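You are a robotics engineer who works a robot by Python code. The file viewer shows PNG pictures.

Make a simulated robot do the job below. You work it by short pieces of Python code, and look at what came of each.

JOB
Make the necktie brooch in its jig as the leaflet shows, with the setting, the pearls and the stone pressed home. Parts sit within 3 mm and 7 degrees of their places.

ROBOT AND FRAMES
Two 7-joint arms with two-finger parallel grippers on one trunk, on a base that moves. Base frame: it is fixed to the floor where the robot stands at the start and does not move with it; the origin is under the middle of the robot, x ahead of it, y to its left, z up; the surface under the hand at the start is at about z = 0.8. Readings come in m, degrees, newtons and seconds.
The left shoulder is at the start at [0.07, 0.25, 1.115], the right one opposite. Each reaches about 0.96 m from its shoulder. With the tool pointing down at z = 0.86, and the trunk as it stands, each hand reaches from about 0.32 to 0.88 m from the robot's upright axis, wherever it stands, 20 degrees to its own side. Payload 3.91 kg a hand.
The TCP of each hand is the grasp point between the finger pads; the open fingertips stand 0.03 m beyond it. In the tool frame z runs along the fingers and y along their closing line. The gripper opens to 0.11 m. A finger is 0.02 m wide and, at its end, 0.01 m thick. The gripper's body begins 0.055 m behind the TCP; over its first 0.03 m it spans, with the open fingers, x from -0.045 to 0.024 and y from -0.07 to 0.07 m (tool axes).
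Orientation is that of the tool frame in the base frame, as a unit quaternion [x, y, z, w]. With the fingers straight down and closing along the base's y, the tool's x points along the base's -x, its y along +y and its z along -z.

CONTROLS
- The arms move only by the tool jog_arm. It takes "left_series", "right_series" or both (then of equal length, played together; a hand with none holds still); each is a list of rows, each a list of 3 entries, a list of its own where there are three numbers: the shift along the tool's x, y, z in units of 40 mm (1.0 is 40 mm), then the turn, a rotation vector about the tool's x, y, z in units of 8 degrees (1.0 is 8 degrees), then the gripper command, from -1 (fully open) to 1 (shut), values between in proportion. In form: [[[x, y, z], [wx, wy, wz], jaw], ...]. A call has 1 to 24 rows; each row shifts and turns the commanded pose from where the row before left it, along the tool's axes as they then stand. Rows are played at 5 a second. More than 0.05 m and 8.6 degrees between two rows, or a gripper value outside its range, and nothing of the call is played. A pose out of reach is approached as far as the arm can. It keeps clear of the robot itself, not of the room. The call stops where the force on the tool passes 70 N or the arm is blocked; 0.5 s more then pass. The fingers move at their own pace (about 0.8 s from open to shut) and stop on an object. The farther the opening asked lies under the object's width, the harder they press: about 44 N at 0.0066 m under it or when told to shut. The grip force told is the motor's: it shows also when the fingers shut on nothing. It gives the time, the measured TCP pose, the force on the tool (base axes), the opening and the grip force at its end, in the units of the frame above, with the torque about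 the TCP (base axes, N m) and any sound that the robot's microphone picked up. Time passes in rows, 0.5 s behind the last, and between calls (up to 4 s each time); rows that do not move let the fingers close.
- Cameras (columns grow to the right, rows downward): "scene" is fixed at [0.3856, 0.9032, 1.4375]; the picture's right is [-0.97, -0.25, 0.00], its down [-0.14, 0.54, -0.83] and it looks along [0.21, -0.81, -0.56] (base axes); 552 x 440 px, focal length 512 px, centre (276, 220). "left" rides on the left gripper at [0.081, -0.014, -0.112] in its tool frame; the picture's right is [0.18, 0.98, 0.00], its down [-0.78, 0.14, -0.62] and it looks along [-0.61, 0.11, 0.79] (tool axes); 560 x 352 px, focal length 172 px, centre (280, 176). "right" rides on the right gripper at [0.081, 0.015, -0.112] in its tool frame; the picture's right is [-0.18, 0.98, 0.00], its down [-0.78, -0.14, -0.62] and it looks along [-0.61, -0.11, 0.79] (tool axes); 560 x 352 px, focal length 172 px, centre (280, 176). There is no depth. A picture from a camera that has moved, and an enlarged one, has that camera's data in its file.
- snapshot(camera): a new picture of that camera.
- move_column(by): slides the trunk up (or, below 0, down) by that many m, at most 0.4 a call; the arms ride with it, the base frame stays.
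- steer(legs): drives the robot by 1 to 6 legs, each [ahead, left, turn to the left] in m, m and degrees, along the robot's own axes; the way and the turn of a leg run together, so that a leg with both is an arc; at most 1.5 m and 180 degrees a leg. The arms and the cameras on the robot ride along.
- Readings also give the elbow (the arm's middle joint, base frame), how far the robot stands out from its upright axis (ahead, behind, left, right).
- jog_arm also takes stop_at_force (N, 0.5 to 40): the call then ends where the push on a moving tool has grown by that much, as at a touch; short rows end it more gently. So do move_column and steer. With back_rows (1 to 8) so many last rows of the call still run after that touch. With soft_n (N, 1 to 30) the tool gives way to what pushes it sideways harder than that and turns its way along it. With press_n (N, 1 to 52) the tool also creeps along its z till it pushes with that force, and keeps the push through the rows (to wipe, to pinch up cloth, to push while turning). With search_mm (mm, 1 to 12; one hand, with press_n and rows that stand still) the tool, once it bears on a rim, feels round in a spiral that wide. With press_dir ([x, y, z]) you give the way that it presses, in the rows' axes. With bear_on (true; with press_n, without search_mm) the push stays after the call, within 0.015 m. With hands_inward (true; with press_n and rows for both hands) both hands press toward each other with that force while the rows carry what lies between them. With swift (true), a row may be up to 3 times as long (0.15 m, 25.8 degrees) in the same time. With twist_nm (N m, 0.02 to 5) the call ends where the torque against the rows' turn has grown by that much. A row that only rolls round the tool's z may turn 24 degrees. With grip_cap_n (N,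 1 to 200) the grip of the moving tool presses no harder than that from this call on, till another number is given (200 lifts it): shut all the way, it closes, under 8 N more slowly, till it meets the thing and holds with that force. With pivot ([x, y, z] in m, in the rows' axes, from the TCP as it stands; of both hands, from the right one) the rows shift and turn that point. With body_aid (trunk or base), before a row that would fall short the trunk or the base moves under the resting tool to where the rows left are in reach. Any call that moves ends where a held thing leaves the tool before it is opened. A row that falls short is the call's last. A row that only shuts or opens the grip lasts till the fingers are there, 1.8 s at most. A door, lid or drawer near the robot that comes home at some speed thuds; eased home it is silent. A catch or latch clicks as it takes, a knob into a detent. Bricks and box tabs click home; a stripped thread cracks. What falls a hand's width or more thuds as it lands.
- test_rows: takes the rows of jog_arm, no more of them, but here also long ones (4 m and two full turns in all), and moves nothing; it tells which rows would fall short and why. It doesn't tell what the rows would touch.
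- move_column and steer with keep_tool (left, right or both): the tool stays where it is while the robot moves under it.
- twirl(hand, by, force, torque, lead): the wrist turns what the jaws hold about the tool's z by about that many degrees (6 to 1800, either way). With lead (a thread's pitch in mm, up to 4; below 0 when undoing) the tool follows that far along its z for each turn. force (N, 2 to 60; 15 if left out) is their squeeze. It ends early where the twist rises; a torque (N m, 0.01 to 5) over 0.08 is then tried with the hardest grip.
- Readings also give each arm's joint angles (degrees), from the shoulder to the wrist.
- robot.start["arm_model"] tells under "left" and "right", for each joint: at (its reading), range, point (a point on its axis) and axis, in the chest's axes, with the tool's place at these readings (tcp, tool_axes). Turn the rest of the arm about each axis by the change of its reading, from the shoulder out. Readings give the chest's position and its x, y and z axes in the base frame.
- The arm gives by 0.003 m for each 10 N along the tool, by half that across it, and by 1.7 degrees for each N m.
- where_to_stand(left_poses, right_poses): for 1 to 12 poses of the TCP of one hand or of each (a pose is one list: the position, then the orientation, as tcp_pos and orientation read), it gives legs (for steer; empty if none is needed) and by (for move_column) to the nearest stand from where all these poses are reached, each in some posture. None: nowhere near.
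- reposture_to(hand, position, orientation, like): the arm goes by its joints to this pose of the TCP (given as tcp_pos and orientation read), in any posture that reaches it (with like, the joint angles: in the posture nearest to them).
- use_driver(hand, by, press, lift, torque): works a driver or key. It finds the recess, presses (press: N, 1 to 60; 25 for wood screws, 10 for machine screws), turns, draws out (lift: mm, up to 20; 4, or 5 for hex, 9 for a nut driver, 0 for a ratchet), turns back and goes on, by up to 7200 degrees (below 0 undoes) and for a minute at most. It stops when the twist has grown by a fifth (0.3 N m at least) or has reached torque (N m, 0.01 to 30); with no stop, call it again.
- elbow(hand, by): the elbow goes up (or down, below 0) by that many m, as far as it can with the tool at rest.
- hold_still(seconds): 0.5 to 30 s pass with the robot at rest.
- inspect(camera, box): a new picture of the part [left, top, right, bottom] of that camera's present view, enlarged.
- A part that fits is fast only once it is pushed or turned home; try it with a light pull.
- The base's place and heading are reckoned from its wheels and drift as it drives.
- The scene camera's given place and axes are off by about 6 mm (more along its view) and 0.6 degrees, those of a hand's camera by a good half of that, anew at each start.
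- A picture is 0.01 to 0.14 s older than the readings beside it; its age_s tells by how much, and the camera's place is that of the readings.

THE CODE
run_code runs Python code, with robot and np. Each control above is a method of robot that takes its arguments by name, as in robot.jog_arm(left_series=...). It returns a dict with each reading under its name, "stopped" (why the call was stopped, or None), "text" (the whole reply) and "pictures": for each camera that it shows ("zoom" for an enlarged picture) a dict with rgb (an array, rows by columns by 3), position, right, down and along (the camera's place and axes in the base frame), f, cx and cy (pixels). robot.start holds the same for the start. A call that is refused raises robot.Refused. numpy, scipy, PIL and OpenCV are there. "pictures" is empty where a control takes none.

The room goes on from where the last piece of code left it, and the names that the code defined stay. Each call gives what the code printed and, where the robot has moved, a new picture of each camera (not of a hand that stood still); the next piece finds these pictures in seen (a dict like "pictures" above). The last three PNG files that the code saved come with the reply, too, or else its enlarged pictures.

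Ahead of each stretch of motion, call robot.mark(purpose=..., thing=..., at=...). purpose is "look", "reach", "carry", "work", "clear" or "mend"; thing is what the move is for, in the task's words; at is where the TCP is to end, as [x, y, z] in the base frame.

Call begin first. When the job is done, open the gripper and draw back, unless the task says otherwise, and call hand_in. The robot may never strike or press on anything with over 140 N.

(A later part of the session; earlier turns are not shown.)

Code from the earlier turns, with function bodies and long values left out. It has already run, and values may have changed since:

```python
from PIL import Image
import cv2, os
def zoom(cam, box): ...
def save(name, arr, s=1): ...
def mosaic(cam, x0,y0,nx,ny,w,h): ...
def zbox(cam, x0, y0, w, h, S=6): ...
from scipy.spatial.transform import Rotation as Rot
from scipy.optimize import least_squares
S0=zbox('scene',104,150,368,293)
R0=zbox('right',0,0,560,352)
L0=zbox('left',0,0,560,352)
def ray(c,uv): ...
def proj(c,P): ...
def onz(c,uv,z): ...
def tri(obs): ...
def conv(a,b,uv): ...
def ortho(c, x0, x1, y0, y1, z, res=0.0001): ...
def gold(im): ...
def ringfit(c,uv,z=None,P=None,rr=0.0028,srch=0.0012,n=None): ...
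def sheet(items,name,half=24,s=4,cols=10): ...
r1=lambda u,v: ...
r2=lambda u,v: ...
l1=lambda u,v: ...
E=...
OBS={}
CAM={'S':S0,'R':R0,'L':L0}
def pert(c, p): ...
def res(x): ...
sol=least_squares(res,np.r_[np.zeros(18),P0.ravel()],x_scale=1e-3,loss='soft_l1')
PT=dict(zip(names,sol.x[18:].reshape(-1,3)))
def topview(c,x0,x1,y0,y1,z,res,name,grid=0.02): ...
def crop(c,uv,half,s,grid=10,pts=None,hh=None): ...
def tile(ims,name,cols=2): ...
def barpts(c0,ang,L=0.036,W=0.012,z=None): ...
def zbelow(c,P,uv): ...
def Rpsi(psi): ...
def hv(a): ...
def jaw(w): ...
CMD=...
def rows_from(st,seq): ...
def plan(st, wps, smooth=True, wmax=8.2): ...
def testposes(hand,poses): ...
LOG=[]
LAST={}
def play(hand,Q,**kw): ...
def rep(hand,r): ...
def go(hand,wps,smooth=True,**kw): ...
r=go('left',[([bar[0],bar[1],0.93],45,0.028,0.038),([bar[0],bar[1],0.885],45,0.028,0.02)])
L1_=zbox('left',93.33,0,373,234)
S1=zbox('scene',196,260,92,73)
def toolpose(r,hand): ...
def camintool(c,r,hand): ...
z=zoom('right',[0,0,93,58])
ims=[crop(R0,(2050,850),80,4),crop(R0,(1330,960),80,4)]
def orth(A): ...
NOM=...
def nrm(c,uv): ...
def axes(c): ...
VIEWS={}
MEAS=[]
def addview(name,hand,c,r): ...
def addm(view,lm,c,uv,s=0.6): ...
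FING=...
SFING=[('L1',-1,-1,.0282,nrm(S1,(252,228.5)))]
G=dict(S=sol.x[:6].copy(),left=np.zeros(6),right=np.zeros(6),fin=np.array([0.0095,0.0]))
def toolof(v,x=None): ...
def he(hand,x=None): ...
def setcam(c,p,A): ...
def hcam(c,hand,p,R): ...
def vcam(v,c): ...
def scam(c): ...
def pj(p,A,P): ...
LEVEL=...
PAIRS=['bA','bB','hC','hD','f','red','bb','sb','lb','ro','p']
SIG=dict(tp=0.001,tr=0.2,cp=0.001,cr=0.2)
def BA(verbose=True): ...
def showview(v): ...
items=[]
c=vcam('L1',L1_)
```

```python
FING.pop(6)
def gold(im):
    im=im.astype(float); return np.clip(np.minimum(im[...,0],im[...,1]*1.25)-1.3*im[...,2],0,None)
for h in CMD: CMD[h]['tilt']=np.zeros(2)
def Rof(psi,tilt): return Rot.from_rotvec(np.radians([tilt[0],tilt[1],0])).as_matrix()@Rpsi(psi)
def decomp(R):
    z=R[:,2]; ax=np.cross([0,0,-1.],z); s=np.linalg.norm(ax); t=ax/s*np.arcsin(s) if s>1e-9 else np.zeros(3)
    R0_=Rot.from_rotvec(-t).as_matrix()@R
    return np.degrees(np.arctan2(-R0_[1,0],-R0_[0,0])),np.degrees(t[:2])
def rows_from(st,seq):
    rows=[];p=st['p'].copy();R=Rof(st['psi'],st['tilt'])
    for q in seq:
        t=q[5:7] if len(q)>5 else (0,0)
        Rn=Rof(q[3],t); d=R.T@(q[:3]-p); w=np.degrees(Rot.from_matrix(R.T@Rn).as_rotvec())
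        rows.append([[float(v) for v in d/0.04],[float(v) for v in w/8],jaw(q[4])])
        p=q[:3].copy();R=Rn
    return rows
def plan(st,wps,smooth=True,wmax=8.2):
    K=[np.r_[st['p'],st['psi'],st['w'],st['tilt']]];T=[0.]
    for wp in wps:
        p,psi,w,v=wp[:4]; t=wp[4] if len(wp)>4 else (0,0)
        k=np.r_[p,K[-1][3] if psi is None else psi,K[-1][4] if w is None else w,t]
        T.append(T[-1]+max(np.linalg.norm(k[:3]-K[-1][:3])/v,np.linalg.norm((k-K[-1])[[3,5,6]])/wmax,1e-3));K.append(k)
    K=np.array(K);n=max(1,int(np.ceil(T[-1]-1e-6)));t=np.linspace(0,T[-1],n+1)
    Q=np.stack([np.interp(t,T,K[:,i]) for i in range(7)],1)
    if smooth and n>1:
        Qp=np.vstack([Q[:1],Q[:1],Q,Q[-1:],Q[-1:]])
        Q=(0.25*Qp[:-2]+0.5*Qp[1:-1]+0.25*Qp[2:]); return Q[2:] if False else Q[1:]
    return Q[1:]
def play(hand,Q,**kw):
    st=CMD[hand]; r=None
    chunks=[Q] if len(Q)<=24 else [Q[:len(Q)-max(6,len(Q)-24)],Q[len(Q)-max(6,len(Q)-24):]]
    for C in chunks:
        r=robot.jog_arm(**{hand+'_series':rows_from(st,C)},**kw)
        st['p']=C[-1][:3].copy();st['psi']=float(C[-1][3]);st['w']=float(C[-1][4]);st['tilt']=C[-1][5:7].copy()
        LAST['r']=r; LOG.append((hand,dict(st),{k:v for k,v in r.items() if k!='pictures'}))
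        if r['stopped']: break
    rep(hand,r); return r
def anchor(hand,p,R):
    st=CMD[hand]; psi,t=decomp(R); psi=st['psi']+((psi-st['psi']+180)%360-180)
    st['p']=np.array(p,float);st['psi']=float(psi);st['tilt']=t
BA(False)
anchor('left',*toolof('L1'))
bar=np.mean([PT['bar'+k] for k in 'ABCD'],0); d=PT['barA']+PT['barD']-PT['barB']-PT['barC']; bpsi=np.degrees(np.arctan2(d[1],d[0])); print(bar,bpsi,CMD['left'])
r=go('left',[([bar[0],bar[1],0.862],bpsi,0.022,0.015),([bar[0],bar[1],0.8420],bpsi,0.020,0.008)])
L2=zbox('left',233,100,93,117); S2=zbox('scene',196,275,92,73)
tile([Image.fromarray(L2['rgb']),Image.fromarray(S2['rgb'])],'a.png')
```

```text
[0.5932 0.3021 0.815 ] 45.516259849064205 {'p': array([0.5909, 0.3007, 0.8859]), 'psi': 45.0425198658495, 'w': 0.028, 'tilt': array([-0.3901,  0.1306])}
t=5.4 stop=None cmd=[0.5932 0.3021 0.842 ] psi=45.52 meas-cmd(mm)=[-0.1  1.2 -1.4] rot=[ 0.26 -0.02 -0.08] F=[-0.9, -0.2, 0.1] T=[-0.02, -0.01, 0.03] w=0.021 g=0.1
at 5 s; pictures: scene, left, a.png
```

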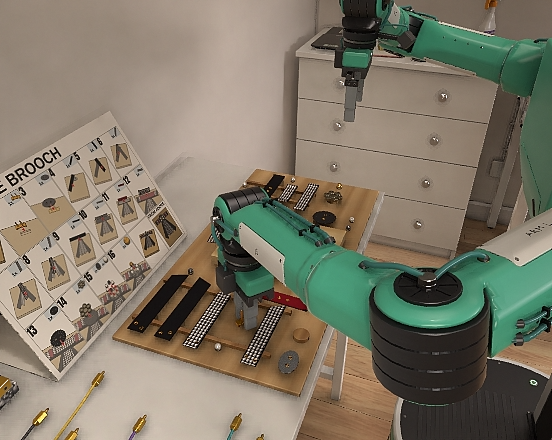

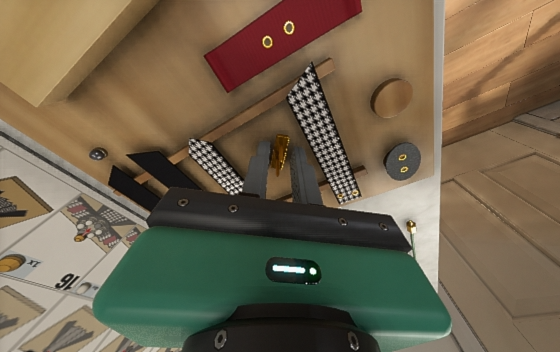

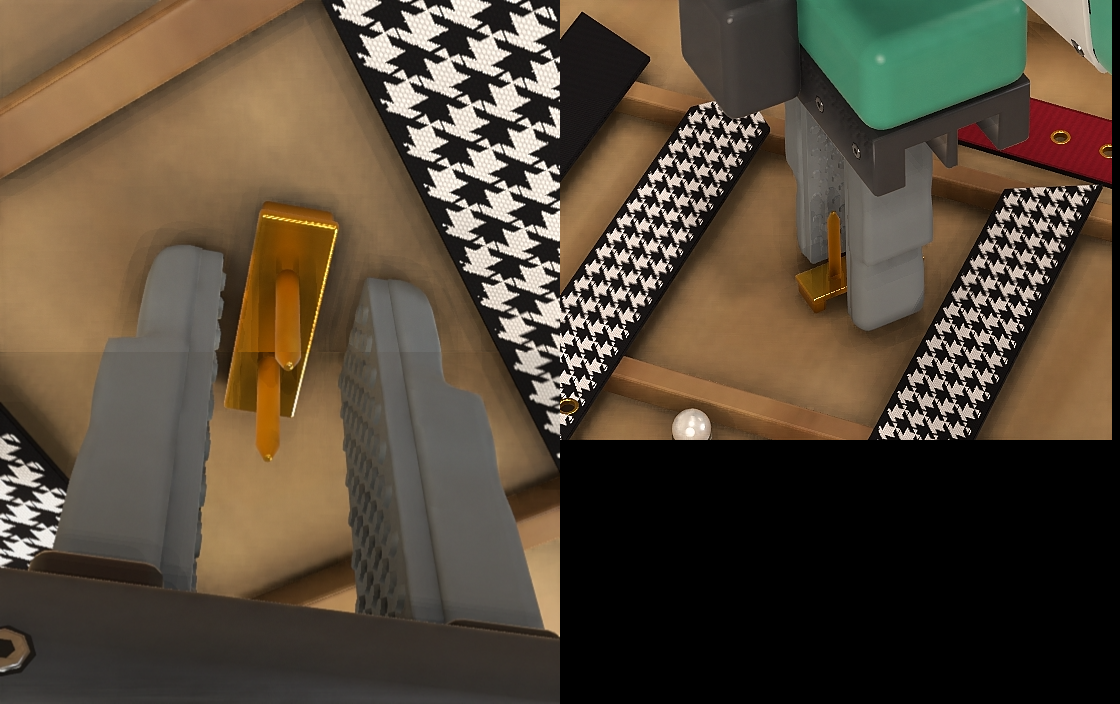

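```python
s=robot.snapshot(camera='left'); print(s.keys()); print(s['text']); print({k:v for k,v in s['pictures']['left'].items() if k!='rgb'})
def zat(cam,c_full,uv,S=6):
    # one 6x tile centred on full-size pixel uv
    W,H=(552,440) if cam=='scene' else (560,352); tw,th=W/S,H/S
    x0=float(np.clip(uv[0]-tw/2,0,W-tw)); y0=float(np.clip(uv[1]-th/2,0,H-th))
    return zoom(cam,[x0,y0,x0+tw,y0+th])
def ringfit2(c,uv,z,**k):
    u,s=ringfit(c,uv,z,srch=k.get('srch',0.002)); return ringfit(c,u,z,srch=0.0004)
def locate(name,hand,lms,r=None,show=True):
    r=r or LAST['r']; c0=robot.snapshot(camera=hand)['pictures'][hand]
    addview(name,hand,c0,r); V=VIEWS[name]
    V['x']=np.r_[V['p']-V['pc'],0,0,0]
    items=[]
    for n in lms:
        uv=proj(vcam(name,c0),PT[n])
        if not(5<uv[0]<555 and 5<uv[1]<347): print(n,'out of view'); continue
        z=zat(hand,c0,uv); c=vcam(name,z)
        u,sc=ringfit2(c,proj(c,PT[n]),PT[n][2],srch=0.0025)
        items.append((z,u,f'{n} {sc:.0f}'))
        if sc>9: addm(name,n,z,u,0.8)
    if show and items: sheet(items,'sheet.png',half=40,s=2,cols=8)
    return c0
c0=locate('L2','left',['red1','red2','f1','f2','hD1','hD2'])
for n,uv in {'barA':(224.5,407),'barB':(261,213),'barC':(338,226),'barD':(293,416),'p1':(268,460),'p2':(290,368)}.items(): addm('L2',n,L2,uv,1.5)
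BA()
```

```text
dict_keys(['stopped', 'text', 'taken', 'pictures'])
taken
{'position': array([0.5456, 0.2359, 0.9536]), 'right': array([-0.8269,  0.5624,  0.0012]), 'down': array([0.4423, 0.6493, 0.6186]), 'along': array([ 0.3472,  0.5121, -0.7857]), 'f': 171.5, 'cx': 280.0, 'cy': 176.0, 'age_s': 0.025}
cost 67.82987893255414 272
S [ -0.91   0.55 -11.96] [ 0.46  0.01 -0.92]
left [ 2.   -1.39 -2.34] [ 0.1   0.12 -0.17]
right [-0.8  -0.92 -0.27] [-0.18  0.08  0.07]
fin [9.7334 0.7464] fing res [ 0.8 -0.1  0.2  0.3  0.3  0.3 -0.6  0.  -1.  -0.4  0.2 -0.1  0.1 -0.  -0.1  0.1 -0.2  0.4  0.2 -0.3  0.5 -0.6]
L0 true [0.4219 0.3877 1.154 ] -cam [ 0.7 -1.1  0.1] [0.02 0.07 0.07] -tcp [ 0.4 -0.1 -0.1] -cmd [ 0.4 -0.1 -0.1] [ 0.03  0.17 -0.03]
R0 true [ 0.4882 -0.1132  1.0813] -cam [-0.2  1.1 -0.7] [0.09 0.02 0.  ] -tcp [-0.6 -0.5  0.3] -cmd [-0.6 -0.5  0.3] [ 0.03  0.14 -0.05]
L1 true [0.5909 0.3007 0.8857] -cam [-1.2  0.2 -0.2] [ 0.04 -0.01 -0.01] -tcp [ 0.4  0.3 -0.3] -cmd [-1.9 -1.3  0.7] [-0.37  0.14  0.03]
L2 true [0.5929 0.3035 0.8418] -cam [ 0.4 -0.4 -0. ] [ 0.01 -0.02 -0.  ] -tcp [-0.2  0.2  1.2] -cmd [-0.3  1.4 -0.2] [ 0.18 -0.07  0.01]
outliers [('L0', 'stone', [0.3, 3.4])]
at 5 s; pictures: sheet.png
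```

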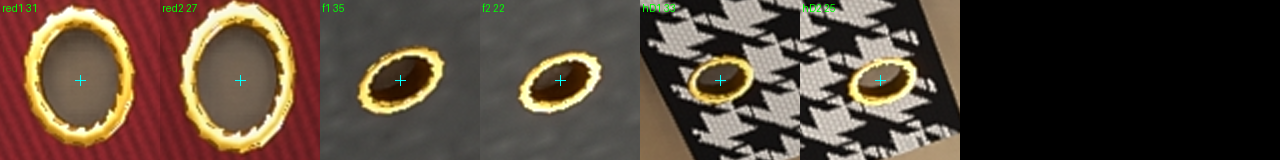

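```python
def grip(hand,w,cap=None,n=1):
    st=CMD[hand]; q=np.r_[st['p'],st['psi'],w,st['tilt']]
    kw={} if cap is None else dict(grip_cap_n=cap)
    return play(hand,np.array([q]*n),**kw)
r=grip('left',0.0,18)
slot=np.mean([PT[k] for k in('sFR','sNR','sNL','sFL')],0)
d=PT['jFL']+PT['jNL']-PT['jFR']-PT['jNR']; d2=PT['jFL']+PT['jFR']-PT['jNL']-PT['jNR']
JPSI=(np.degrees(np.arctan2(d[1],d[0]))-90+np.degrees(np.arctan2(d2[1],d2[0])))/2; print(slot,JPSI)
if r['left_gripper_width']>0.007:
    robot.mark(purpose='carry',thing='pin bar',at=[float(slot[0]),float(slot[1]),0.861])
    p=CMD['left']['p']
    r=go('left',[(p+[0,0,0.012],None,None,0.008),(p+[0.005,-0.015,0.05],None,None,0.02),([slot[0]-0.003,slot[1]+0.01,0.892],JPSI+90,None,0.035),([slot[0],slot[1],0.870],JPSI+90,None,0.01)])
    L3=zbox('left',233,100,93,117); S3=zbox('scene',200,190,92,73)
    tile([Image.fromarray(L3['rgb']),Image.fromarray(S3['rgb'])],'a.png')
```

```text
t=6.4 stop=None cmd=[0.5932 0.3021 0.842 ] psi=45.52 meas-cmd(mm)=[ 0.   1.4 -1.6] rot=[0.11 0.04 0.02] F=[0.2, 0.4, 0.3] T=[0.02, 0.01, -0.02] w=0.011 g=18.8
{'left_mean force': [0.09, 0.06, 0.1], 'right_mean force': [0.09, 0.3, 0.09]}
[0.6611 0.0814 0.8304] -4.893957604744392
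t=10.3 stop=None cmd=[0.6611 0.0814 0.87  ] psi=85.11 meas-cmd(mm)=[-0.6  0.9 -0.1] rot=[ 0.39 -0.26 -0.21] F=[-0.2, 0.2, -0.3] T=[-0.03, -0.01, 0.01] w=0.011 g=18.3
at 10 s; pictures: scene, left, a.png
```

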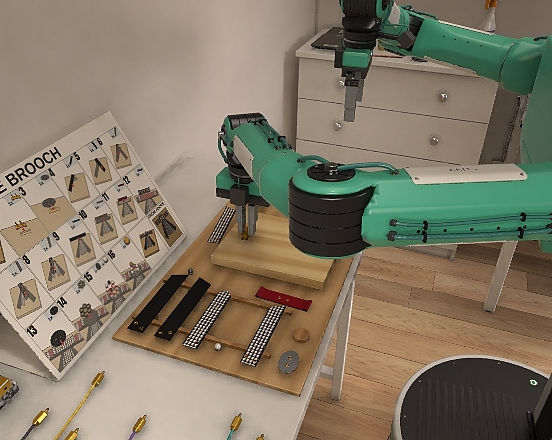

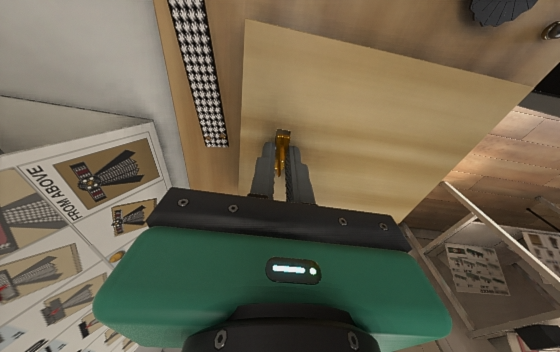

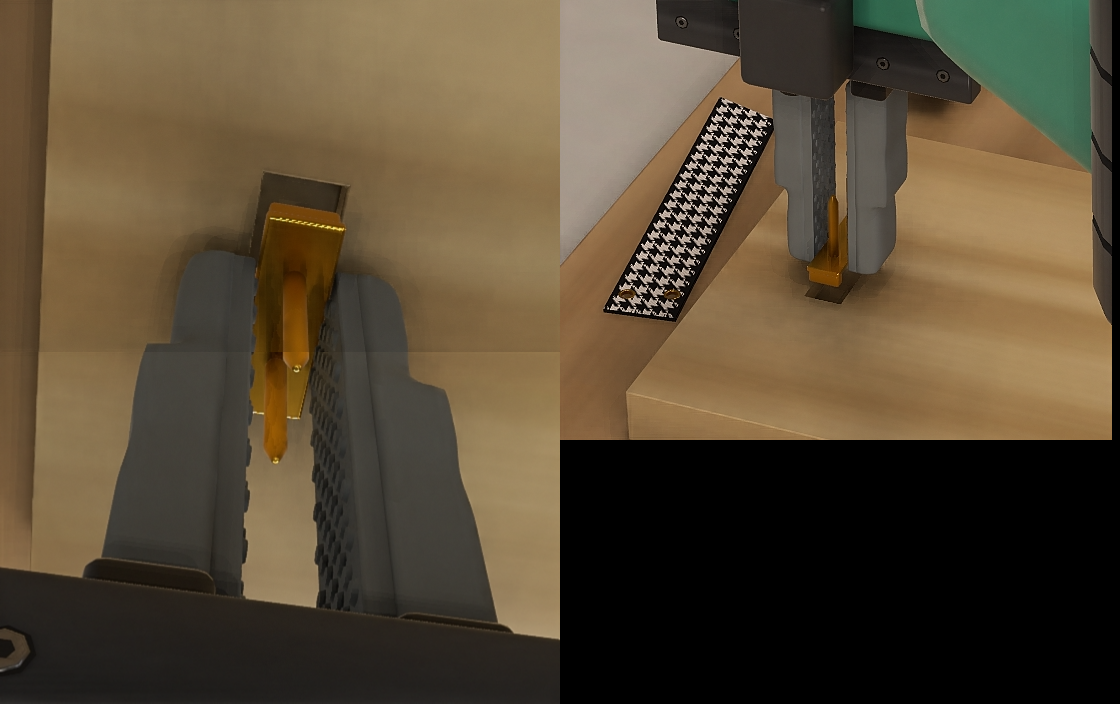

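```python
for k,uv in (('hE1',OBS['hE1'][0][1]),('hE2',OBS['hE2'][0][1])):
    PT[k]=onz(scam(S0),uv,0.8109); addm('S',k,S0,uv,0.6)
LEVEL.append((['hE1','hE2'],.0001)); PAIRS.append('hE')
c0=locate('L3','left',['hE1','hE2'],show=False)
ZZ={n:zat('left',c0,proj(vcam('L3',c0),PT[n])) for n in('jFR','jNR','hE1')}
ims=[crop(ZZ[n],proj(vcam('L3',ZZ[n]),PT[n]),60,4,pts=[proj(vcam('L3',ZZ[n]),PT[n])]) for n in ZZ]
ims+=[crop(L3,(305,215),60,4),crop(L3,(290,415),60,4),crop(S3,(270,250),60,4)]
tile(ims,'a.png',3)
```

```text
at 10 s; pictures: a.png
```

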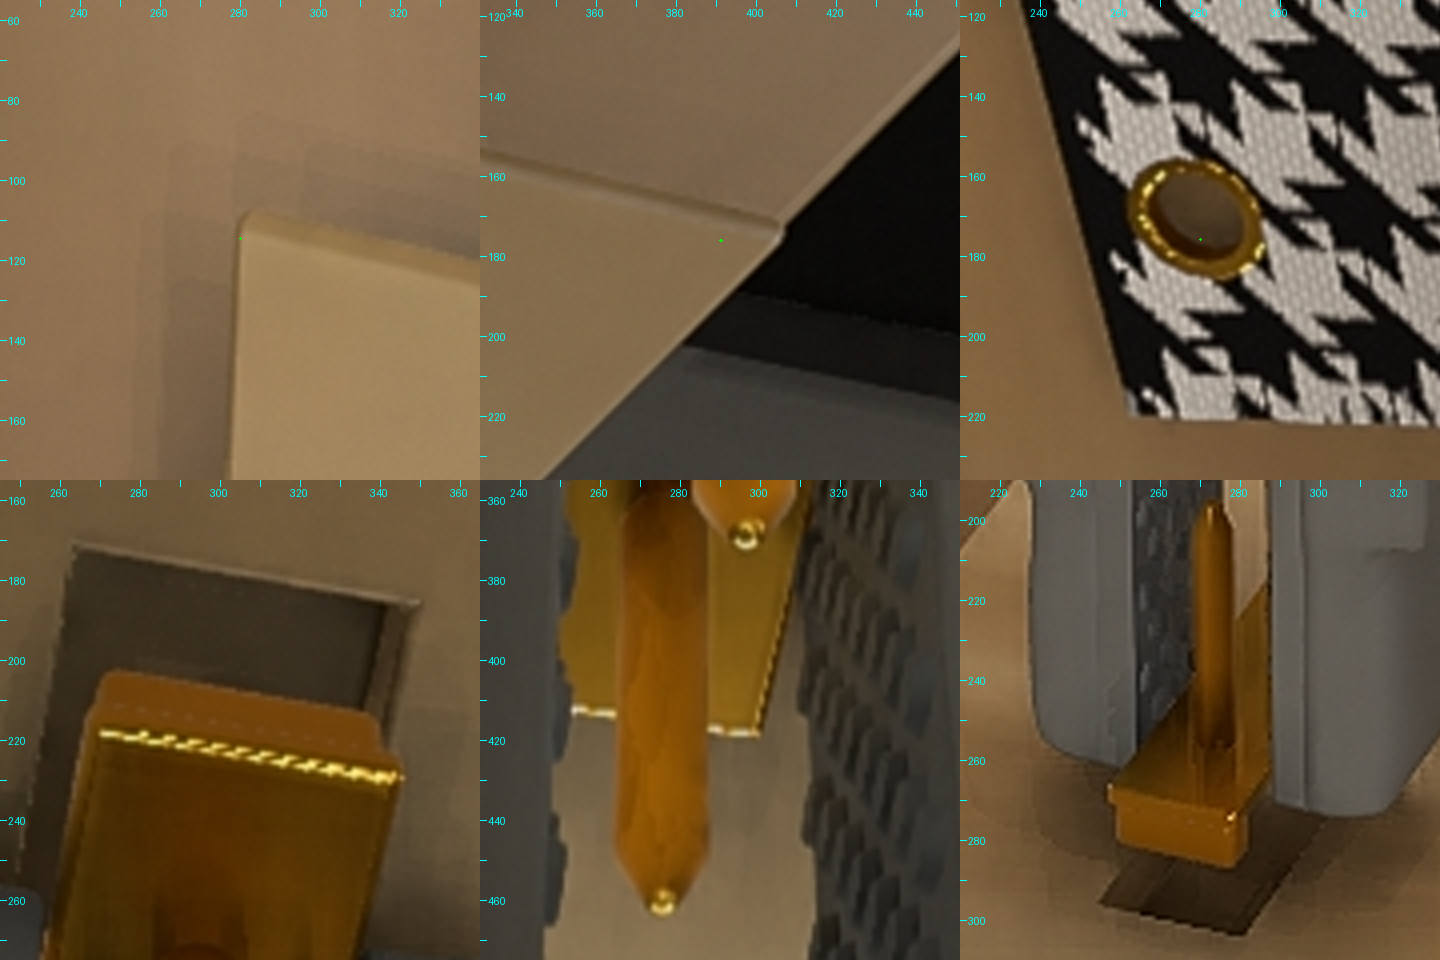

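```python
addm('L3','jFR',ZZ['jFR'],(280.3,117.5),1.3); addm('L3','jNR',ZZ['jNR'],(406,176),2)
addm('L3','sFR',L3,(263.5,171),0.8); addm('L3','sNR',L3,(350.5,185.5),0.8)
MEAS[:]=[m for m in MEAS if not(m[0]=='S' and m[1] in('sFL','sNL','sFR','sNR')) and m[1]!='stone']
addm('S','sFL',S3,(245,295.5),0.6); addm('S','sNL',S3,(281.5,304),0.6); addm('S','sFR',S0,(861.7,498.5),0.7); addm('S','sNR',S0,(898,506.3),0.7)
BA()
for k in('sFR','sNR','sNL','sFL','hE1','hE2'): print(k,PT[k])
def fitpose(model,obs,p0,psi0,tilt_s=3.0):
    # model: name->local point; obs: (cam,name,uv)
    def f(x):
        R=Rot.from_rotvec(np.radians([x[4],x[5],0])).as_matrix()@Rot.from_euler('z',x[3],degrees=True).as_matrix()
        return np.r_[np.concatenate([proj(c,x[:3]+R@np.array(model[n]))-uv for c,n,uv in obs]),x[4:6]/tilt_s]
    s=least_squares(f,np.r_[p0,psi0,0,0],x_scale=[1e-3]*3+[1]*3)
    print('pose',s.x,'res',np.round(s.fun,1)); return s.x
BM={'A':(.0177,-.0057,0),'B':(-.0177,-.0057,0),'C':(-.0177,.0057,0),'D':(.0177,.0057,0),'p1':(.008,0,.0251),'p2':(-.008,0,.0251)}
print(PT['p1']-bar,PT['p2']-bar)
cl=vcam('L3',L3); cs=scam(S3)
x=fitpose(BM,[(cl,'B',(268,217.5)),(cl,'C',(346,229)),(cl,'D',(300.5,419.5)),(cl,'p1',(276,461)),(cl,'p2',(296.5,369)),(cs,'A',(247.5,267)),(cs,'D',(278.5,274.5)),(cs,'p1',(273.5,195.5))],slot+[0,0,.012],85)
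slot=np.mean([PT[k] for k in('sFR','sNR','sNL','sFL')],0); d=PT['sFL']+PT['sNL']-PT['sFR']-PT['sNR']; print('slot',slot,np.degrees(np.arctan2(d[1],d[0])),np.linalg.norm(d)/2)
print('offset mm',(x[:3]-slot)*1000)
```

```text
cost 67.23234522462771 288
S [ -0.72   0.55 -11.99] [ 0.46 -0.01 -0.91]
left [ 2.03 -1.42 -2.31] [ 0.09  0.11 -0.17]
right [-0.79 -0.94 -0.25] [-0.19  0.07  0.06]
fin [9.7339 0.7439] fing res [ 0.8 -0.   0.2  0.3  0.3  0.3 -0.6 -0.  -1.  -0.4  0.2 -0.1  0.1 -0.  -0.1  0.1 -0.2  0.4  0.2 -0.3  0.5 -0.6]
L0 true [0.4218 0.3877 1.154 ] -cam [ 0.6 -1.2  0.2] [0.   0.07 0.08] -tcp [ 0.3 -0.1 -0.1] -cmd [ 0.3 -0.1 -0.1] [ 0.02  0.17 -0.02]
R0 true [ 0.4882 -0.1132  1.0814] -cam [-0.1  1.1 -0.7] [0.09 0.02 0.01] -tcp [-0.6 -0.5  0.4] -cmd [-0.6 -0.5  0.4] [ 0.02  0.13 -0.04]
L1 true [0.5909 0.3007 0.8857] -cam [-1.2  0.2 -0.2] [ 0.04 -0.02 -0.  ] -tcp [ 0.4  0.3 -0.3] -cmd [-1.9 -1.3  0.7] [-0.37  0.14  0.04]
L2 true [0.5929 0.3035 0.8419] -cam [ 0.5 -0.3  0. ] [ 0.01 -0.03  0.01] -tcp [-0.2  0.2  1.3] -cmd [-0.2  1.4 -0.1] [ 0.18 -0.08  0.02]
L3 true [0.6614 0.0824 0.869 ] -cam [-1.1 -0.1  0.4] [ 0.04  0.03 -0.06] -tcp [ 0.9  0.1 -0.9] -cmd [ 0.3  1.  -1. ] [ 0.36 -0.21 -0.24]
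outliers []
sFR [0.6667 0.0618 0.8304]
sNR [0.653  0.0629 0.8304]
sNL [0.6561 0.1001 0.8304]
sFL [0.6697 0.0988 0.8304]
hE1 [0.7402 0.0886 0.8101]
hE2 [0.7247 0.0844 0.8101]
[0.0055 0.006  0.0249] [-0.0058 -0.0054  0.0249]
pose [ 0.6613  0.0818  0.8422 85.2466  0.7716 -0.1138] res [ 1.1 -1.2 -1.3 -0.1  0.1  0.5  0.2  0.7  0.1  0.1  0.   0.8 -0.1  0.1 -0.6 -0.5  0.3 -0. ]
slot [0.6614 0.0809 0.8304] 85.29607539426925 0.037263115805996255
offset mm [-0.1282  0.9618 11.8479]
at 10 s; pictures: none, as the robot has not moved
```

```python
def rel(hand,d,dpsi=0,dt=(0,0),w=None,v=0.004,**kw):
    st=CMD[hand]
    return go(hand,[(st['p']+np.array(d),st['psi']+dpsi,w,v,st['tilt']+np.array(dt))],smooth=False,**kw)
# turning by -0.4 deg about x moves the tip (0.027 below the TCP) by -0.19 mm in y
r=rel('left',[0.0001,-0.0008,-0.0048],0.1,(-0.4,0.15),v=0.002)
L4=zbox('left',233,100,93,117); S4=zbox('scene',200,190,92,73)
c0=locate('L4','left',['hE1','hE2'],show=False)
tile([crop(L4,(305,215),60,4),crop(L4,(290,415),60,4),crop(S4,(270,260),60,4)],'a.png',3)
```

```text
t=11.3 stop=None cmd=[0.6612 0.0806 0.8652] psi=85.21 meas-cmd(mm)=[ 0.6  0.4 -1.1] rot=[-0.16  0.17 -0.31] F=[0.0, -0.3, -0.3] T=[0.01, 0.03, 0.0] w=0.011 g=18.5
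at 11 s; pictures: scene, left, a.png
```

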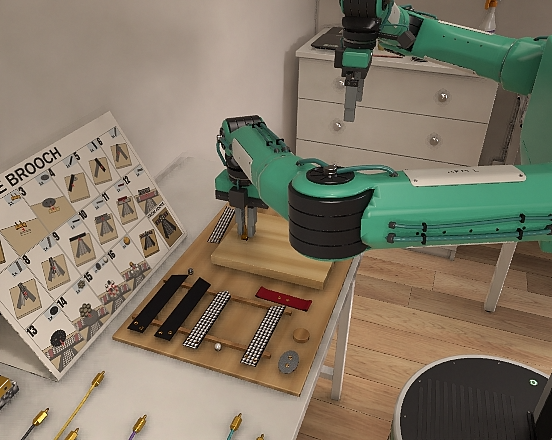

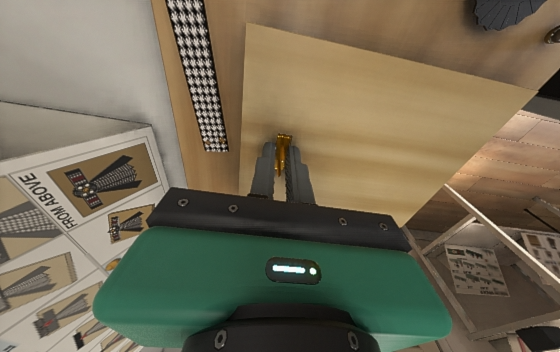

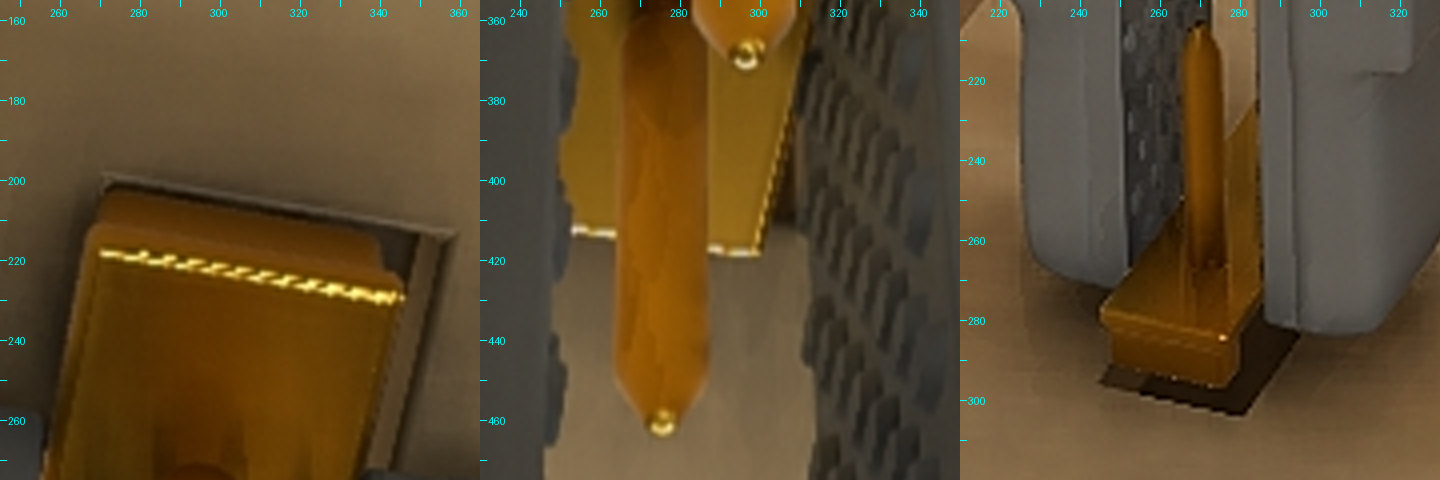

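```python
addm('L4','sFR',L4,(270.5,198.3),0.8); addm('L4','sNR',L4,(359.5,213),0.8)
BA(False); showview('L3'); showview('L4')
cl=vcam('L4',L4); cs=scam(S4)
x=fitpose(BM,[(cl,'B',(268,217.5)),(cl,'C',(346,229)),(cl,'D',(300.5,419.5)),(cl,'p1',(276,461)),(cl,'p2',(296.5,369)),(cs,'A',(245.5,277.5)),(cs,'D',(276.3,284.8)),(cs,'p1',(270.5,206))],slot+[0,0,.012],85)
print('offset mm',(x[:3]-slot)*1000)
for l in LOG[-3:]: print(l[2]['left_joint angles'],l[2]['chest position'],l[2]['left_elbow'])
```

```text
L3 true [0.6613 0.0825 0.8692] -cam [-1.2  0.1  0.6] [ 0.05  0.01 -0.05] -tcp [ 0.8  0.2 -0.7] -cmd [ 0.2  1.1 -0.8] [ 0.38 -0.23 -0.22]
L4 true [0.663  0.081  0.8634] -cam [-0.9 -0.7 -0.1] [ 0.02 -0.03 -0.03] -tcp [ 1.2  0.  -0.7] -cmd [ 1.7  0.4 -1.8] [-0.21  0.24 -0.32]
pose [ 0.6626  0.0801  0.8367 85.2306  0.2396  0.3322] res [ 1.  -1.3 -1.2 -0.2 -0.   0.6  0.1  0.9  0.1  0.1  0.1  0.7  0.   0.1 -0.4 -0.2  0.1  0.1]
offset mm [ 1.2524 -0.738   6.3423]
[88.8, 52.7, -100.4, 99.7, 87.1, -78.8, 92.9] [0.0042, 0.0011, 1.1157] [0.3291, 0.554, 1.1065]
[89.1, 22.3, -97.4, 81.0, 89.7, -82.3, 143.6] [0.0045, -0.0006, 1.1207] [0.4466, 0.3828, 1.1094]
[88.4, 22.1, -97.2, 80.1, 89.9, -81.9, 143.1] [0.0046, -0.0006, 1.1207] [0.4506, 0.3811, 1.1053]
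at 11 s; pictures: none, as the robot has not moved
```

```python
print(L4['position'],L4['along'],seen['left']['position'])
L4b=zbox('left',233,100,93,117); print(L4b['position'],L4b['along'])
def shift(a,b,box):
    x0,y0,x1,y1=box
    A=cv2.cvtColor(a['rgb'][y0:y1,x0:x1],cv2.COLOR_RGB2GRAY).astype(np.float32);B=cv2.cvtColor(b['rgb'][y0:y1,x0:x1],cv2.COLOR_RGB2GRAY).astype(np.float32)
    return cv2.phaseCorrelate(A,B)
print(shift(L4,L4b,(0,0,120,340)))
tile([crop(L4,(305,215),60,4),crop(L4b,(305,215),60,4)],'a.png',3)
for l in LOG: print(l[2]['time'],l[2]['left_tcp_pos'],l[2]['left_orientation'],l[2]['right_tcp_pos'],l[2]['robot x, y, heading'])
```

```text
[0.6712 0.0002 0.9758] [-0.0595  0.6107 -0.7896] [0.6712 0.0002 0.9758]
[0.6712 0.0002 0.9758] [-0.0595  0.6107 -0.7896]
((-0.014797860493665382, -0.011158429210667009), 0.9283662169067948)
3.8 [0.5905, 0.3004, 0.886] [-0.382, 0.924, -0.002, -0.003] [0.4885, -0.113, 1.0809] [-0.002, -0.0001, 0.1]
5.4 [0.5931, 0.3033, 0.8406] [-0.386, 0.922, 0.002, 0.001] [0.4886, -0.113, 1.0809] [-0.002, -0.0001, 0.1]
6.4 [0.5932, 0.3035, 0.8404] [-0.387, 0.922, 0.001, 0.0] [0.4886, -0.1131, 1.0809] [-0.002, -0.0001, 0.1]
10.3 [0.6605, 0.0823, 0.8699] [-0.675, 0.738, 0.001, 0.004] [0.4881, -0.1138, 1.081] [-0.002, -0.0001, 0.1]
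11.3 [0.6618, 0.081, 0.8641] [-0.675, 0.738, 0.0, -0.002] [0.4882, -0.1138, 1.0809] [-0.002, -0.0001, 0.1]
at 11 s; pictures: a.png
```

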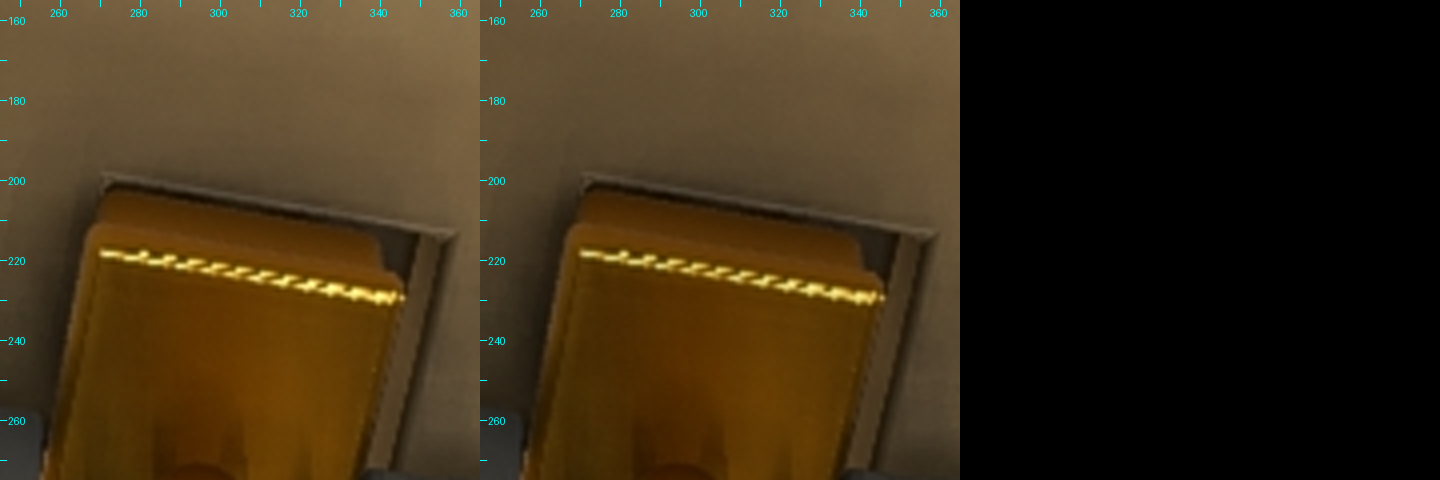

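```python
def rel(hand,d,dpsi=0,dt=(0,0),w=None,v=0.004,still=0,**kw):
    st=CMD[hand]
    Q=plan(st,[(st['p']+np.array(d),st['psi']+dpsi,w,v,st['tilt']+np.array(dt))],False)
    if still: Q=np.vstack([Q]+[Q[-1:]]*still)
    return play(hand,Q,**kw)
r=rel('left',[-0.0012,0.0007,0],still=2)
L5=zbox('left',233,100,93,117); S5=zbox('scene',200,190,92,73)
c0=locate('L5','left',['hE1','hE2'],show=False)
tile([crop(L5,(305,215),60,4),crop(L5,(290,415),60,4),crop(S5,(270,260),60,4)],'a.png',3)
print(r['left_joint angles'])
```

```text
t=12.2 stop=None cmd=[0.66   0.0813 0.8652] psi=85.21 meas-cmd(mm)=[ 1.8  0.1 -2.3] rot=[-0.16  0.17 -0.31] F=[0.5, 0.3, -0.4] T=[0.03, -0.01, 0.01] w=0.011 g=18.7
{'left_mean force': [-0.03, -0.31, -0.27], 'right_mean force': [-0.24, 0.05, 0.33]}
[88.4, 22.4, -97.2, 80.5, 89.9, -81.9, 143.1]
at 12 s; pictures: scene, a.png
```

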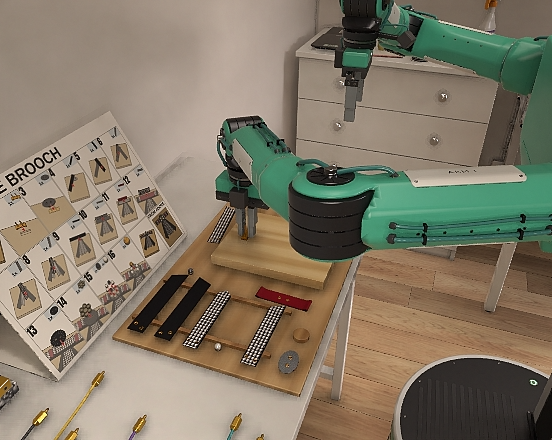

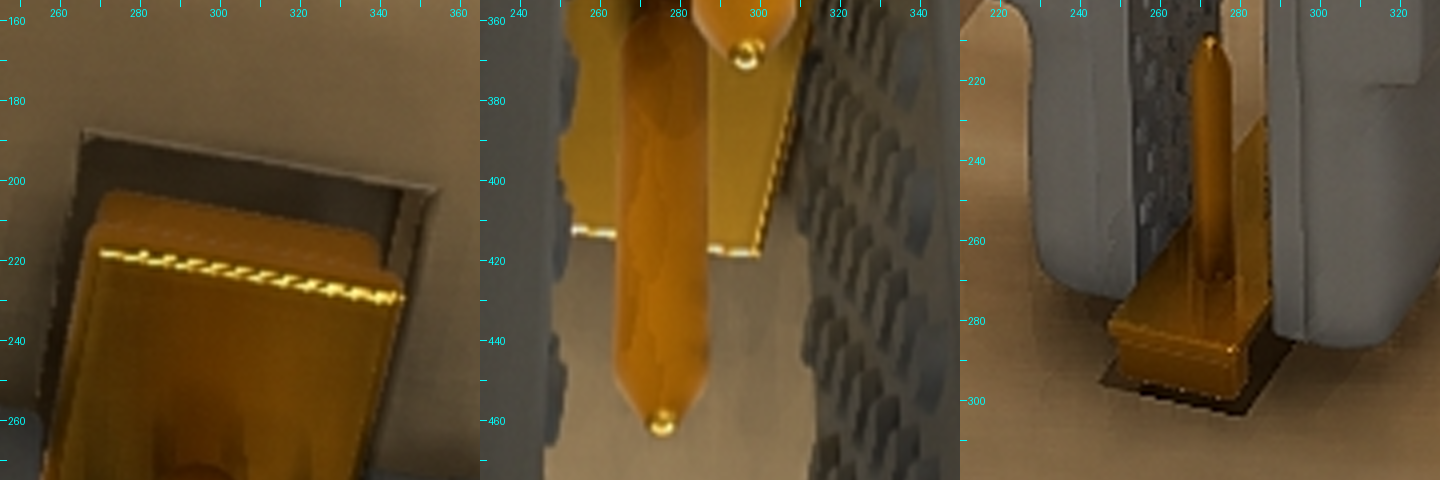

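```python
addm('L5','sFR',L5,(265.3,187.3),0.8); addm('L5','sNR',L5,(354.5,202),0.8)
BA(False); showview('L4'); showview('L5')
cl=vcam('L5',L5); cs=scam(S5)
x=fitpose(BM,[(cl,'B',(268,217.5)),(cl,'C',(346,229)),(cl,'D',(300.5,419.5)),(cl,'p1',(276,461)),(cl,'p2',(296.5,369)),(cs,'A',(247.5,280.5)),(cs,'D',(278.3,287.8)),(cs,'p1',(272.7,209))],slot+[0,0,.012],85)
print('offset mm',(x[:3]-slot)*1000)
print(r['text'])
```

```text
L4 true [0.6631 0.0809 0.8634] -cam [-0.8 -0.8 -0.1] [ 0.02 -0.04 -0.03] -tcp [ 1.3 -0.1 -0.7] -cmd [ 1.9  0.3 -1.8] [-0.21  0.23 -0.32]
L5 true [0.6622 0.0824 0.8637] -cam [-1.5  0.1 -1.4] [0.05 0.02 0.01] -tcp [0.4 1.  0.8] -cmd [ 2.1  1.1 -1.5] [-0.2   0.23 -0.33]
pose [ 0.6618  0.0817  0.8368 85.3677  0.2084  0.3744] res [ 1.1 -1.1 -1.3 -0.1  0.5  0.3  0.5  0.6  0.1  0.1 -0.5  0.6 -0.5 -0.  -1.3 -0.4  0.1  0.1]
offset mm [0.3758 0.8053 6.4295]
time: 12.2
left_tcp_pos: [0.6618, 0.0814, 0.8629]
left_orientation: [-0.675, 0.738, 0.0, -0.002]
left_ft_force: [0.5, 0.3, -0.4]
left_mean force: [-0.03, -0.31, -0.27]
left_ft_torque: [0.03, -0.01, 0.01]
left_gripper_width: 0.011
left_grasp_force: 18.7
left_joint angles: [88.4, 22.4, -97.2, 80.5, 89.9, -81.9, 143.1]
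left_elbow: [0.4462, 0.3862, 1.1067]
right_tcp_pos: [0.4882, -0.1139, 1.0809]
right_orientation: [0.0, 1.0, 0.0, -0.001]
right_ft_force: [-0.3, -0.2, -0.2]
right_mean force: [-0.24, 0.05, 0.33]
right_ft_torque: [0.01, 0.01, 0.07]
right_gripper_width: 0.1102
right_grasp_force: 0.1
right_joint angles: [91.9, 33.1, -67.9, 112.8, -79.2, 110.6, -98.1]
right_elbow: [0.4156, -0.4537, 1.1392]
left joints allow a turn about the tool's z of: [310.0, -30.0]
trunk travel left (down, up): [-0.556, 0.384]
robot x, y, heading: [-0.002, -0.0001, 0.1]
stands out: [0.72, 0.29, 0.46, 0.532]
chest position: [0.0045, -0.0007, 1.1207]
chest axes: [[1.0, 0.0, -0.0045], [0.0, 1.0, 0.0002], [0.0045, -0.0002, 1.0]]
at 12 s; pictures: none, as the robot has not moved
```

```python
r=rel('left',[-0.0003,-0.0002,-0.0055],v=0.001,stop_at_force=2.5)
print(r['text'][:400])
L6=zbox('left',233,100,93,117); S6=zbox('scene',200,190,92,73)
c0=locate('L6','left',['hE1','hE2'],show=False)
tile([crop(L6,(305,215),60,4),crop(L6,(290,415),60,4),crop(S6,(270,270),60,4)],'a.png',3)
```

```text
t=14.1 stop=stopped in row 6 (left hand): the force on the tool changed by as much as was asked; the commanded pose now lies on the row's line, as far along as the tool got cmd=[0.6597 0.0811 0.8597] psi=85.21 meas-cmd(mm)=[1.  2.1 1.5] rot=[-0.16  0.17 -0.31] F=[0.1, -0.4, 0.3] T=[-0.02, 0.0, 0.0] w=0.011 g=18.1
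time: 14.1
left_tcp_pos: [0.6607, 0.0832, 0.8612]
left_orientation: [-0.675, 0.738, 0.0, -0.002]
left_ft_force: [0.1, -0.4, 0.3]
left_ft_torque: [-0.02, 0.0, 0.0]
left_gripper_width: 0.011
left_grasp_force: 18.1
left_joint angles: [88.2, 22.5, -97.2, 80.6, 89.7, -81.8, 143.1]
left_elbow: [0.4476, 0.3801, 1.1065]
right_tcp_pos: [0.4881, -0.1139, 1.0809]
right_orientation: [0.0, 1.0, 0.0, -0.001]
ri
at 14 s; pictures: scene, a.png
```

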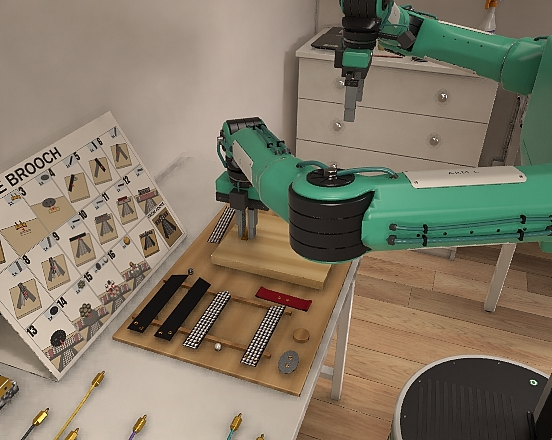

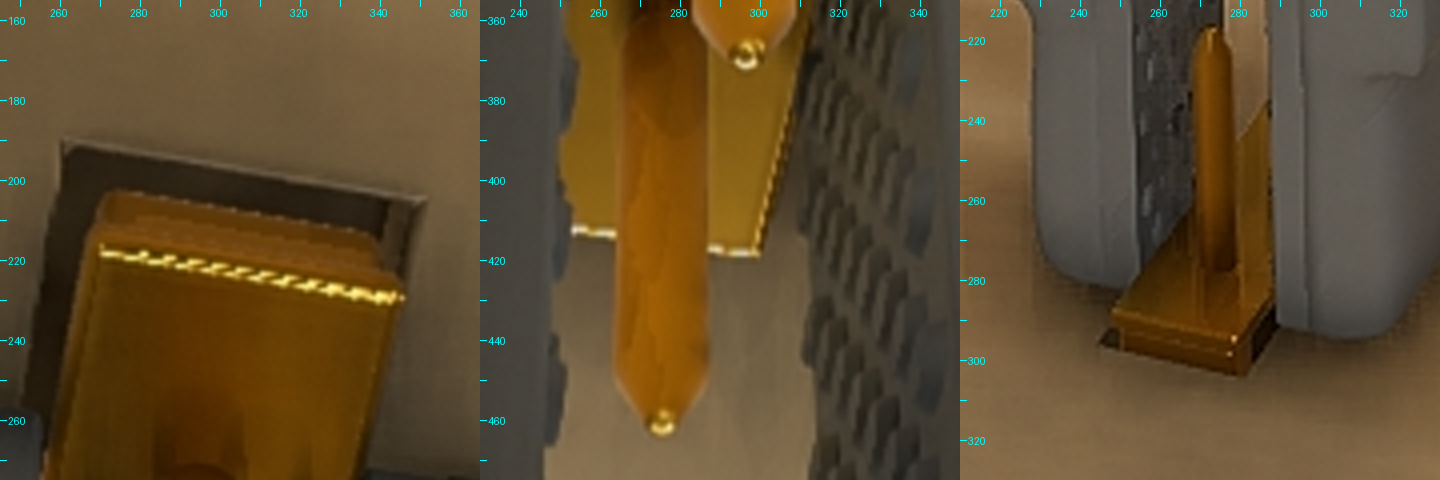

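```python
addm('L6','sFR',L6,(260.5,189.5),0.8); addm('L6','sNR',L6,(352,204.5),0.8)
BA(False); showview('L6')
cl=vcam('L6',L6); cs=scam(S6)
x=fitpose(BM,[(cl,'B',(268,217.5)),(cl,'C',(346,229)),(cl,'D',(300.5,419.5)),(cl,'p1',(276,461)),(cl,'p2',(296.5,369)),(cs,'A',(248.2,287.5)),(cs,'D',(279,294.8)),(cs,'p1',(273.2,216))],slot+[0,0,.012],85)
print('offset mm',(x[:3]-slot)*1000)
```

```text
L6 true [0.6615 0.0834 0.8608] -cam [-1.7 -1.5  0.9] [ 0.03 -0.03 -0.  ] -tcp [ 0.8  0.2 -0.4] -cmd [1.8 2.3 1.1] [-0.21  0.15 -0.39]
pose [ 0.6612  0.0824  0.8343 85.1985  0.2627  0.2638] res [ 1.  -1.5 -1.1 -0.4  0.1  0.8  0.2  1.   0.1  0.1 -0.1  0.7 -0.2  0.1 -0.4 -0.2  0.1  0.1]
offset mm [-0.1665  1.5012  3.9269]
at 14 s; pictures: none, as the robot has not moved
```

```python
anchor('left',toolof('L6')[0],Rof(CMD['left']['psi'],CMD['left']['tilt']))
r=rel('left',[0.0,-0.0013,0.0002],still=1)
L7=zbox('left',233,100,93,117); S7=zbox('scene',200,190,92,73)
tile([crop(L7,(305,215),60,4),crop(L7,(290,415),60,4),crop(S7,(270,270),60,4)],'a.png',3)
print(r['left_joint angles'])
```

```text
t=14.6 stop=None cmd=[0.6615 0.0821 0.861 ] psi=85.21 meas-cmd(mm)=[-1.1  1.3  0.5] rot=[-0.16  0.17 -0.31] F=[0.5, 0.6, 0.8] T=[0.0, 0.02, -0.04] w=0.011 g=18.2
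[88.2, 22.5, -97.2, 80.7, 89.6, -81.8, 143.3]
at 15 s; pictures: scene, a.png
```

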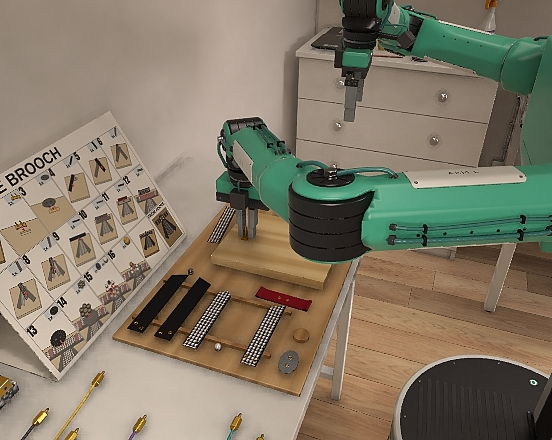

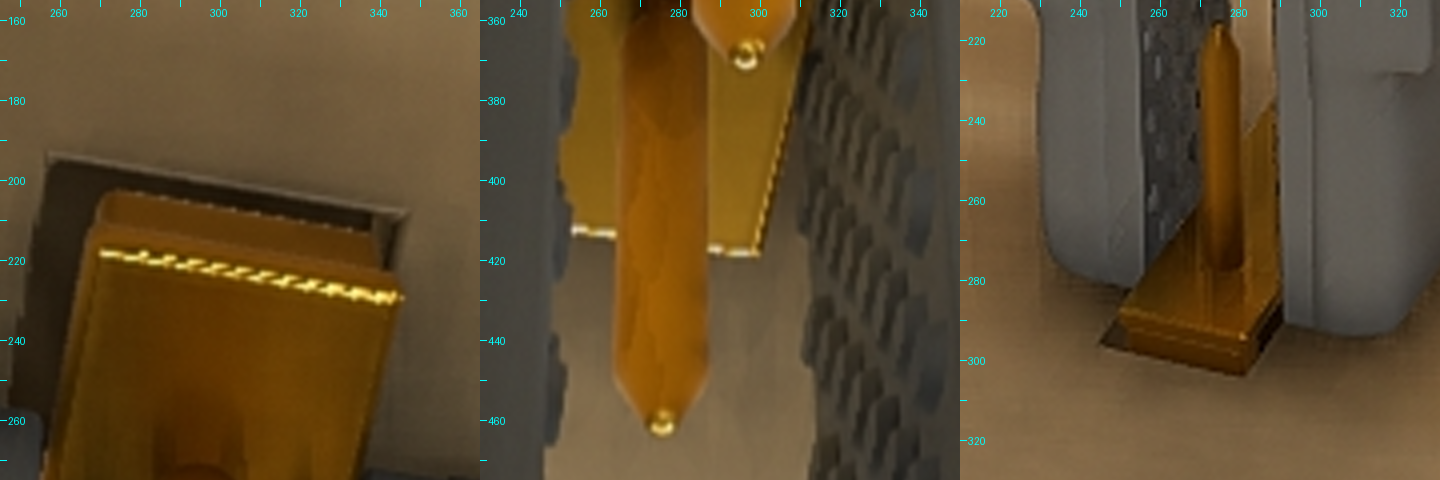

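```python
r=rel('left',[0.0007,-0.0008,0.0],still=1)
L8=zbox('left',233,100,93,117); S8=zbox('scene',200,190,92,73)
tile([crop(L8,(305,215),60,4),crop(L8,(290,415),60,4),crop(S8,(270,270),60,4)],'a.png',3)
print(r['left_joint angles'])
```

```text
t=15.2 stop=None cmd=[0.6622 0.0813 0.861 ] psi=85.21 meas-cmd(mm)=[-1.  -0.7  0.6] rot=[-0.07  0.25 -0.31] F=[0.8, 0.4, 1.3] T=[0.02, -0.08, -0.01] w=0.011 g=18.9
[88.1, 22.2, -97.1, 80.3, 89.6, -81.8, 143.2]
at 15 s; pictures: scene, a.png
```

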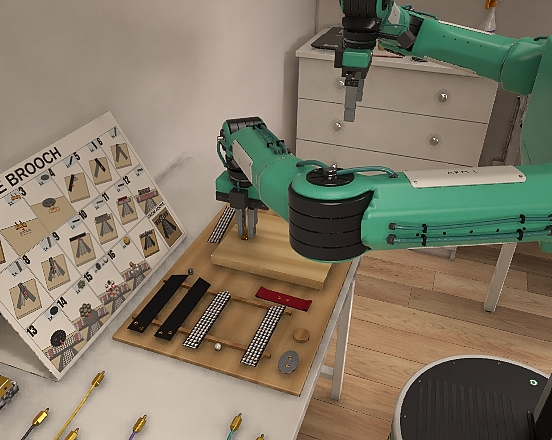

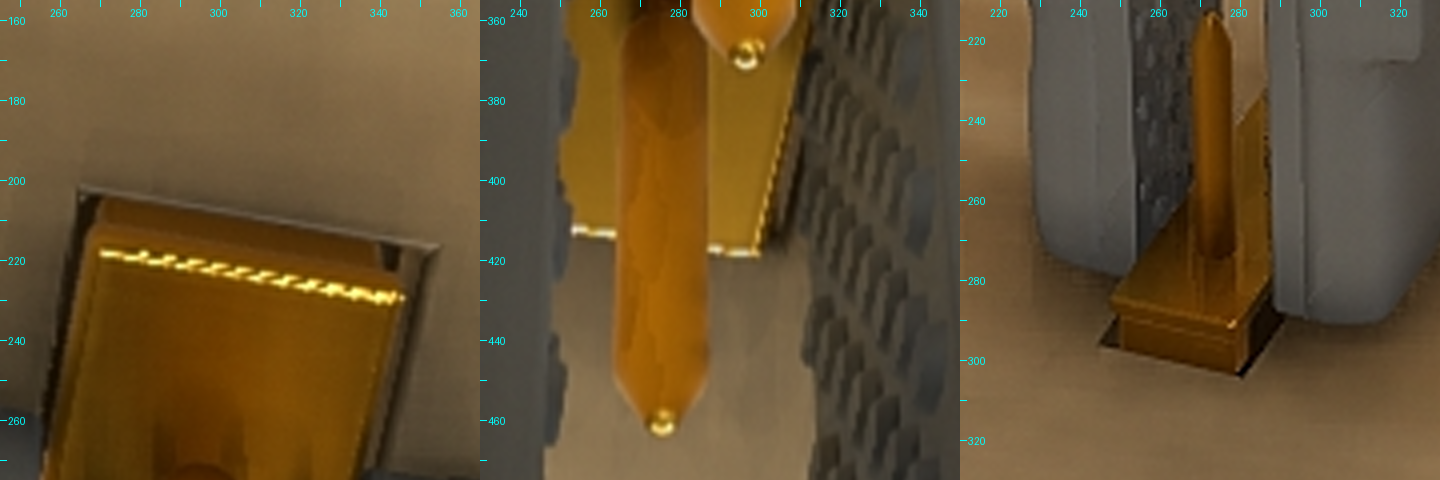

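```python
robot.mark(purpose='clear',thing='pin bar',at=[0.662,0.081,0.90])
r=grip('left',0.024)
p=CMD['left']['p']
r=go('left',[(p+[0,0,0.04],None,0.03,0.015)])
L9=zbox('left',233,80,93,117); S9=zbox('scene',200,190,92,73)
tile([crop(L9,(320,250),130,3),crop(S9,(280,260),80,5)],'a.png',2)
```

```text
t=15.8 stop=None cmd=[0.6622 0.0813 0.861 ] psi=85.21 meas-cmd(mm)=[-2.   1.1  1.3] rot=[0.01 0.16 0.17] F=[-0.6, -0.5, 0.0] T=[-0.02, -0.01, 0.0] w=0.0242 g=0.3
{'left_mean force': [0.41, 0.85, 1.28], 'right_mean force': [0.08, -0.02, -0.2]}
t=17.5 stop=None cmd=[0.6622 0.0813 0.901 ] psi=85.21 meas-cmd(mm)=[-0.5 -2.2 -1.1] rot=[ 0.32 -0.01  0.01] F=[-0.3, 0.8, -0.1] T=[0.01, -0.01, 0.0] w=0.0304 g=0.1
at 17 s; pictures: scene, left, a.png
```

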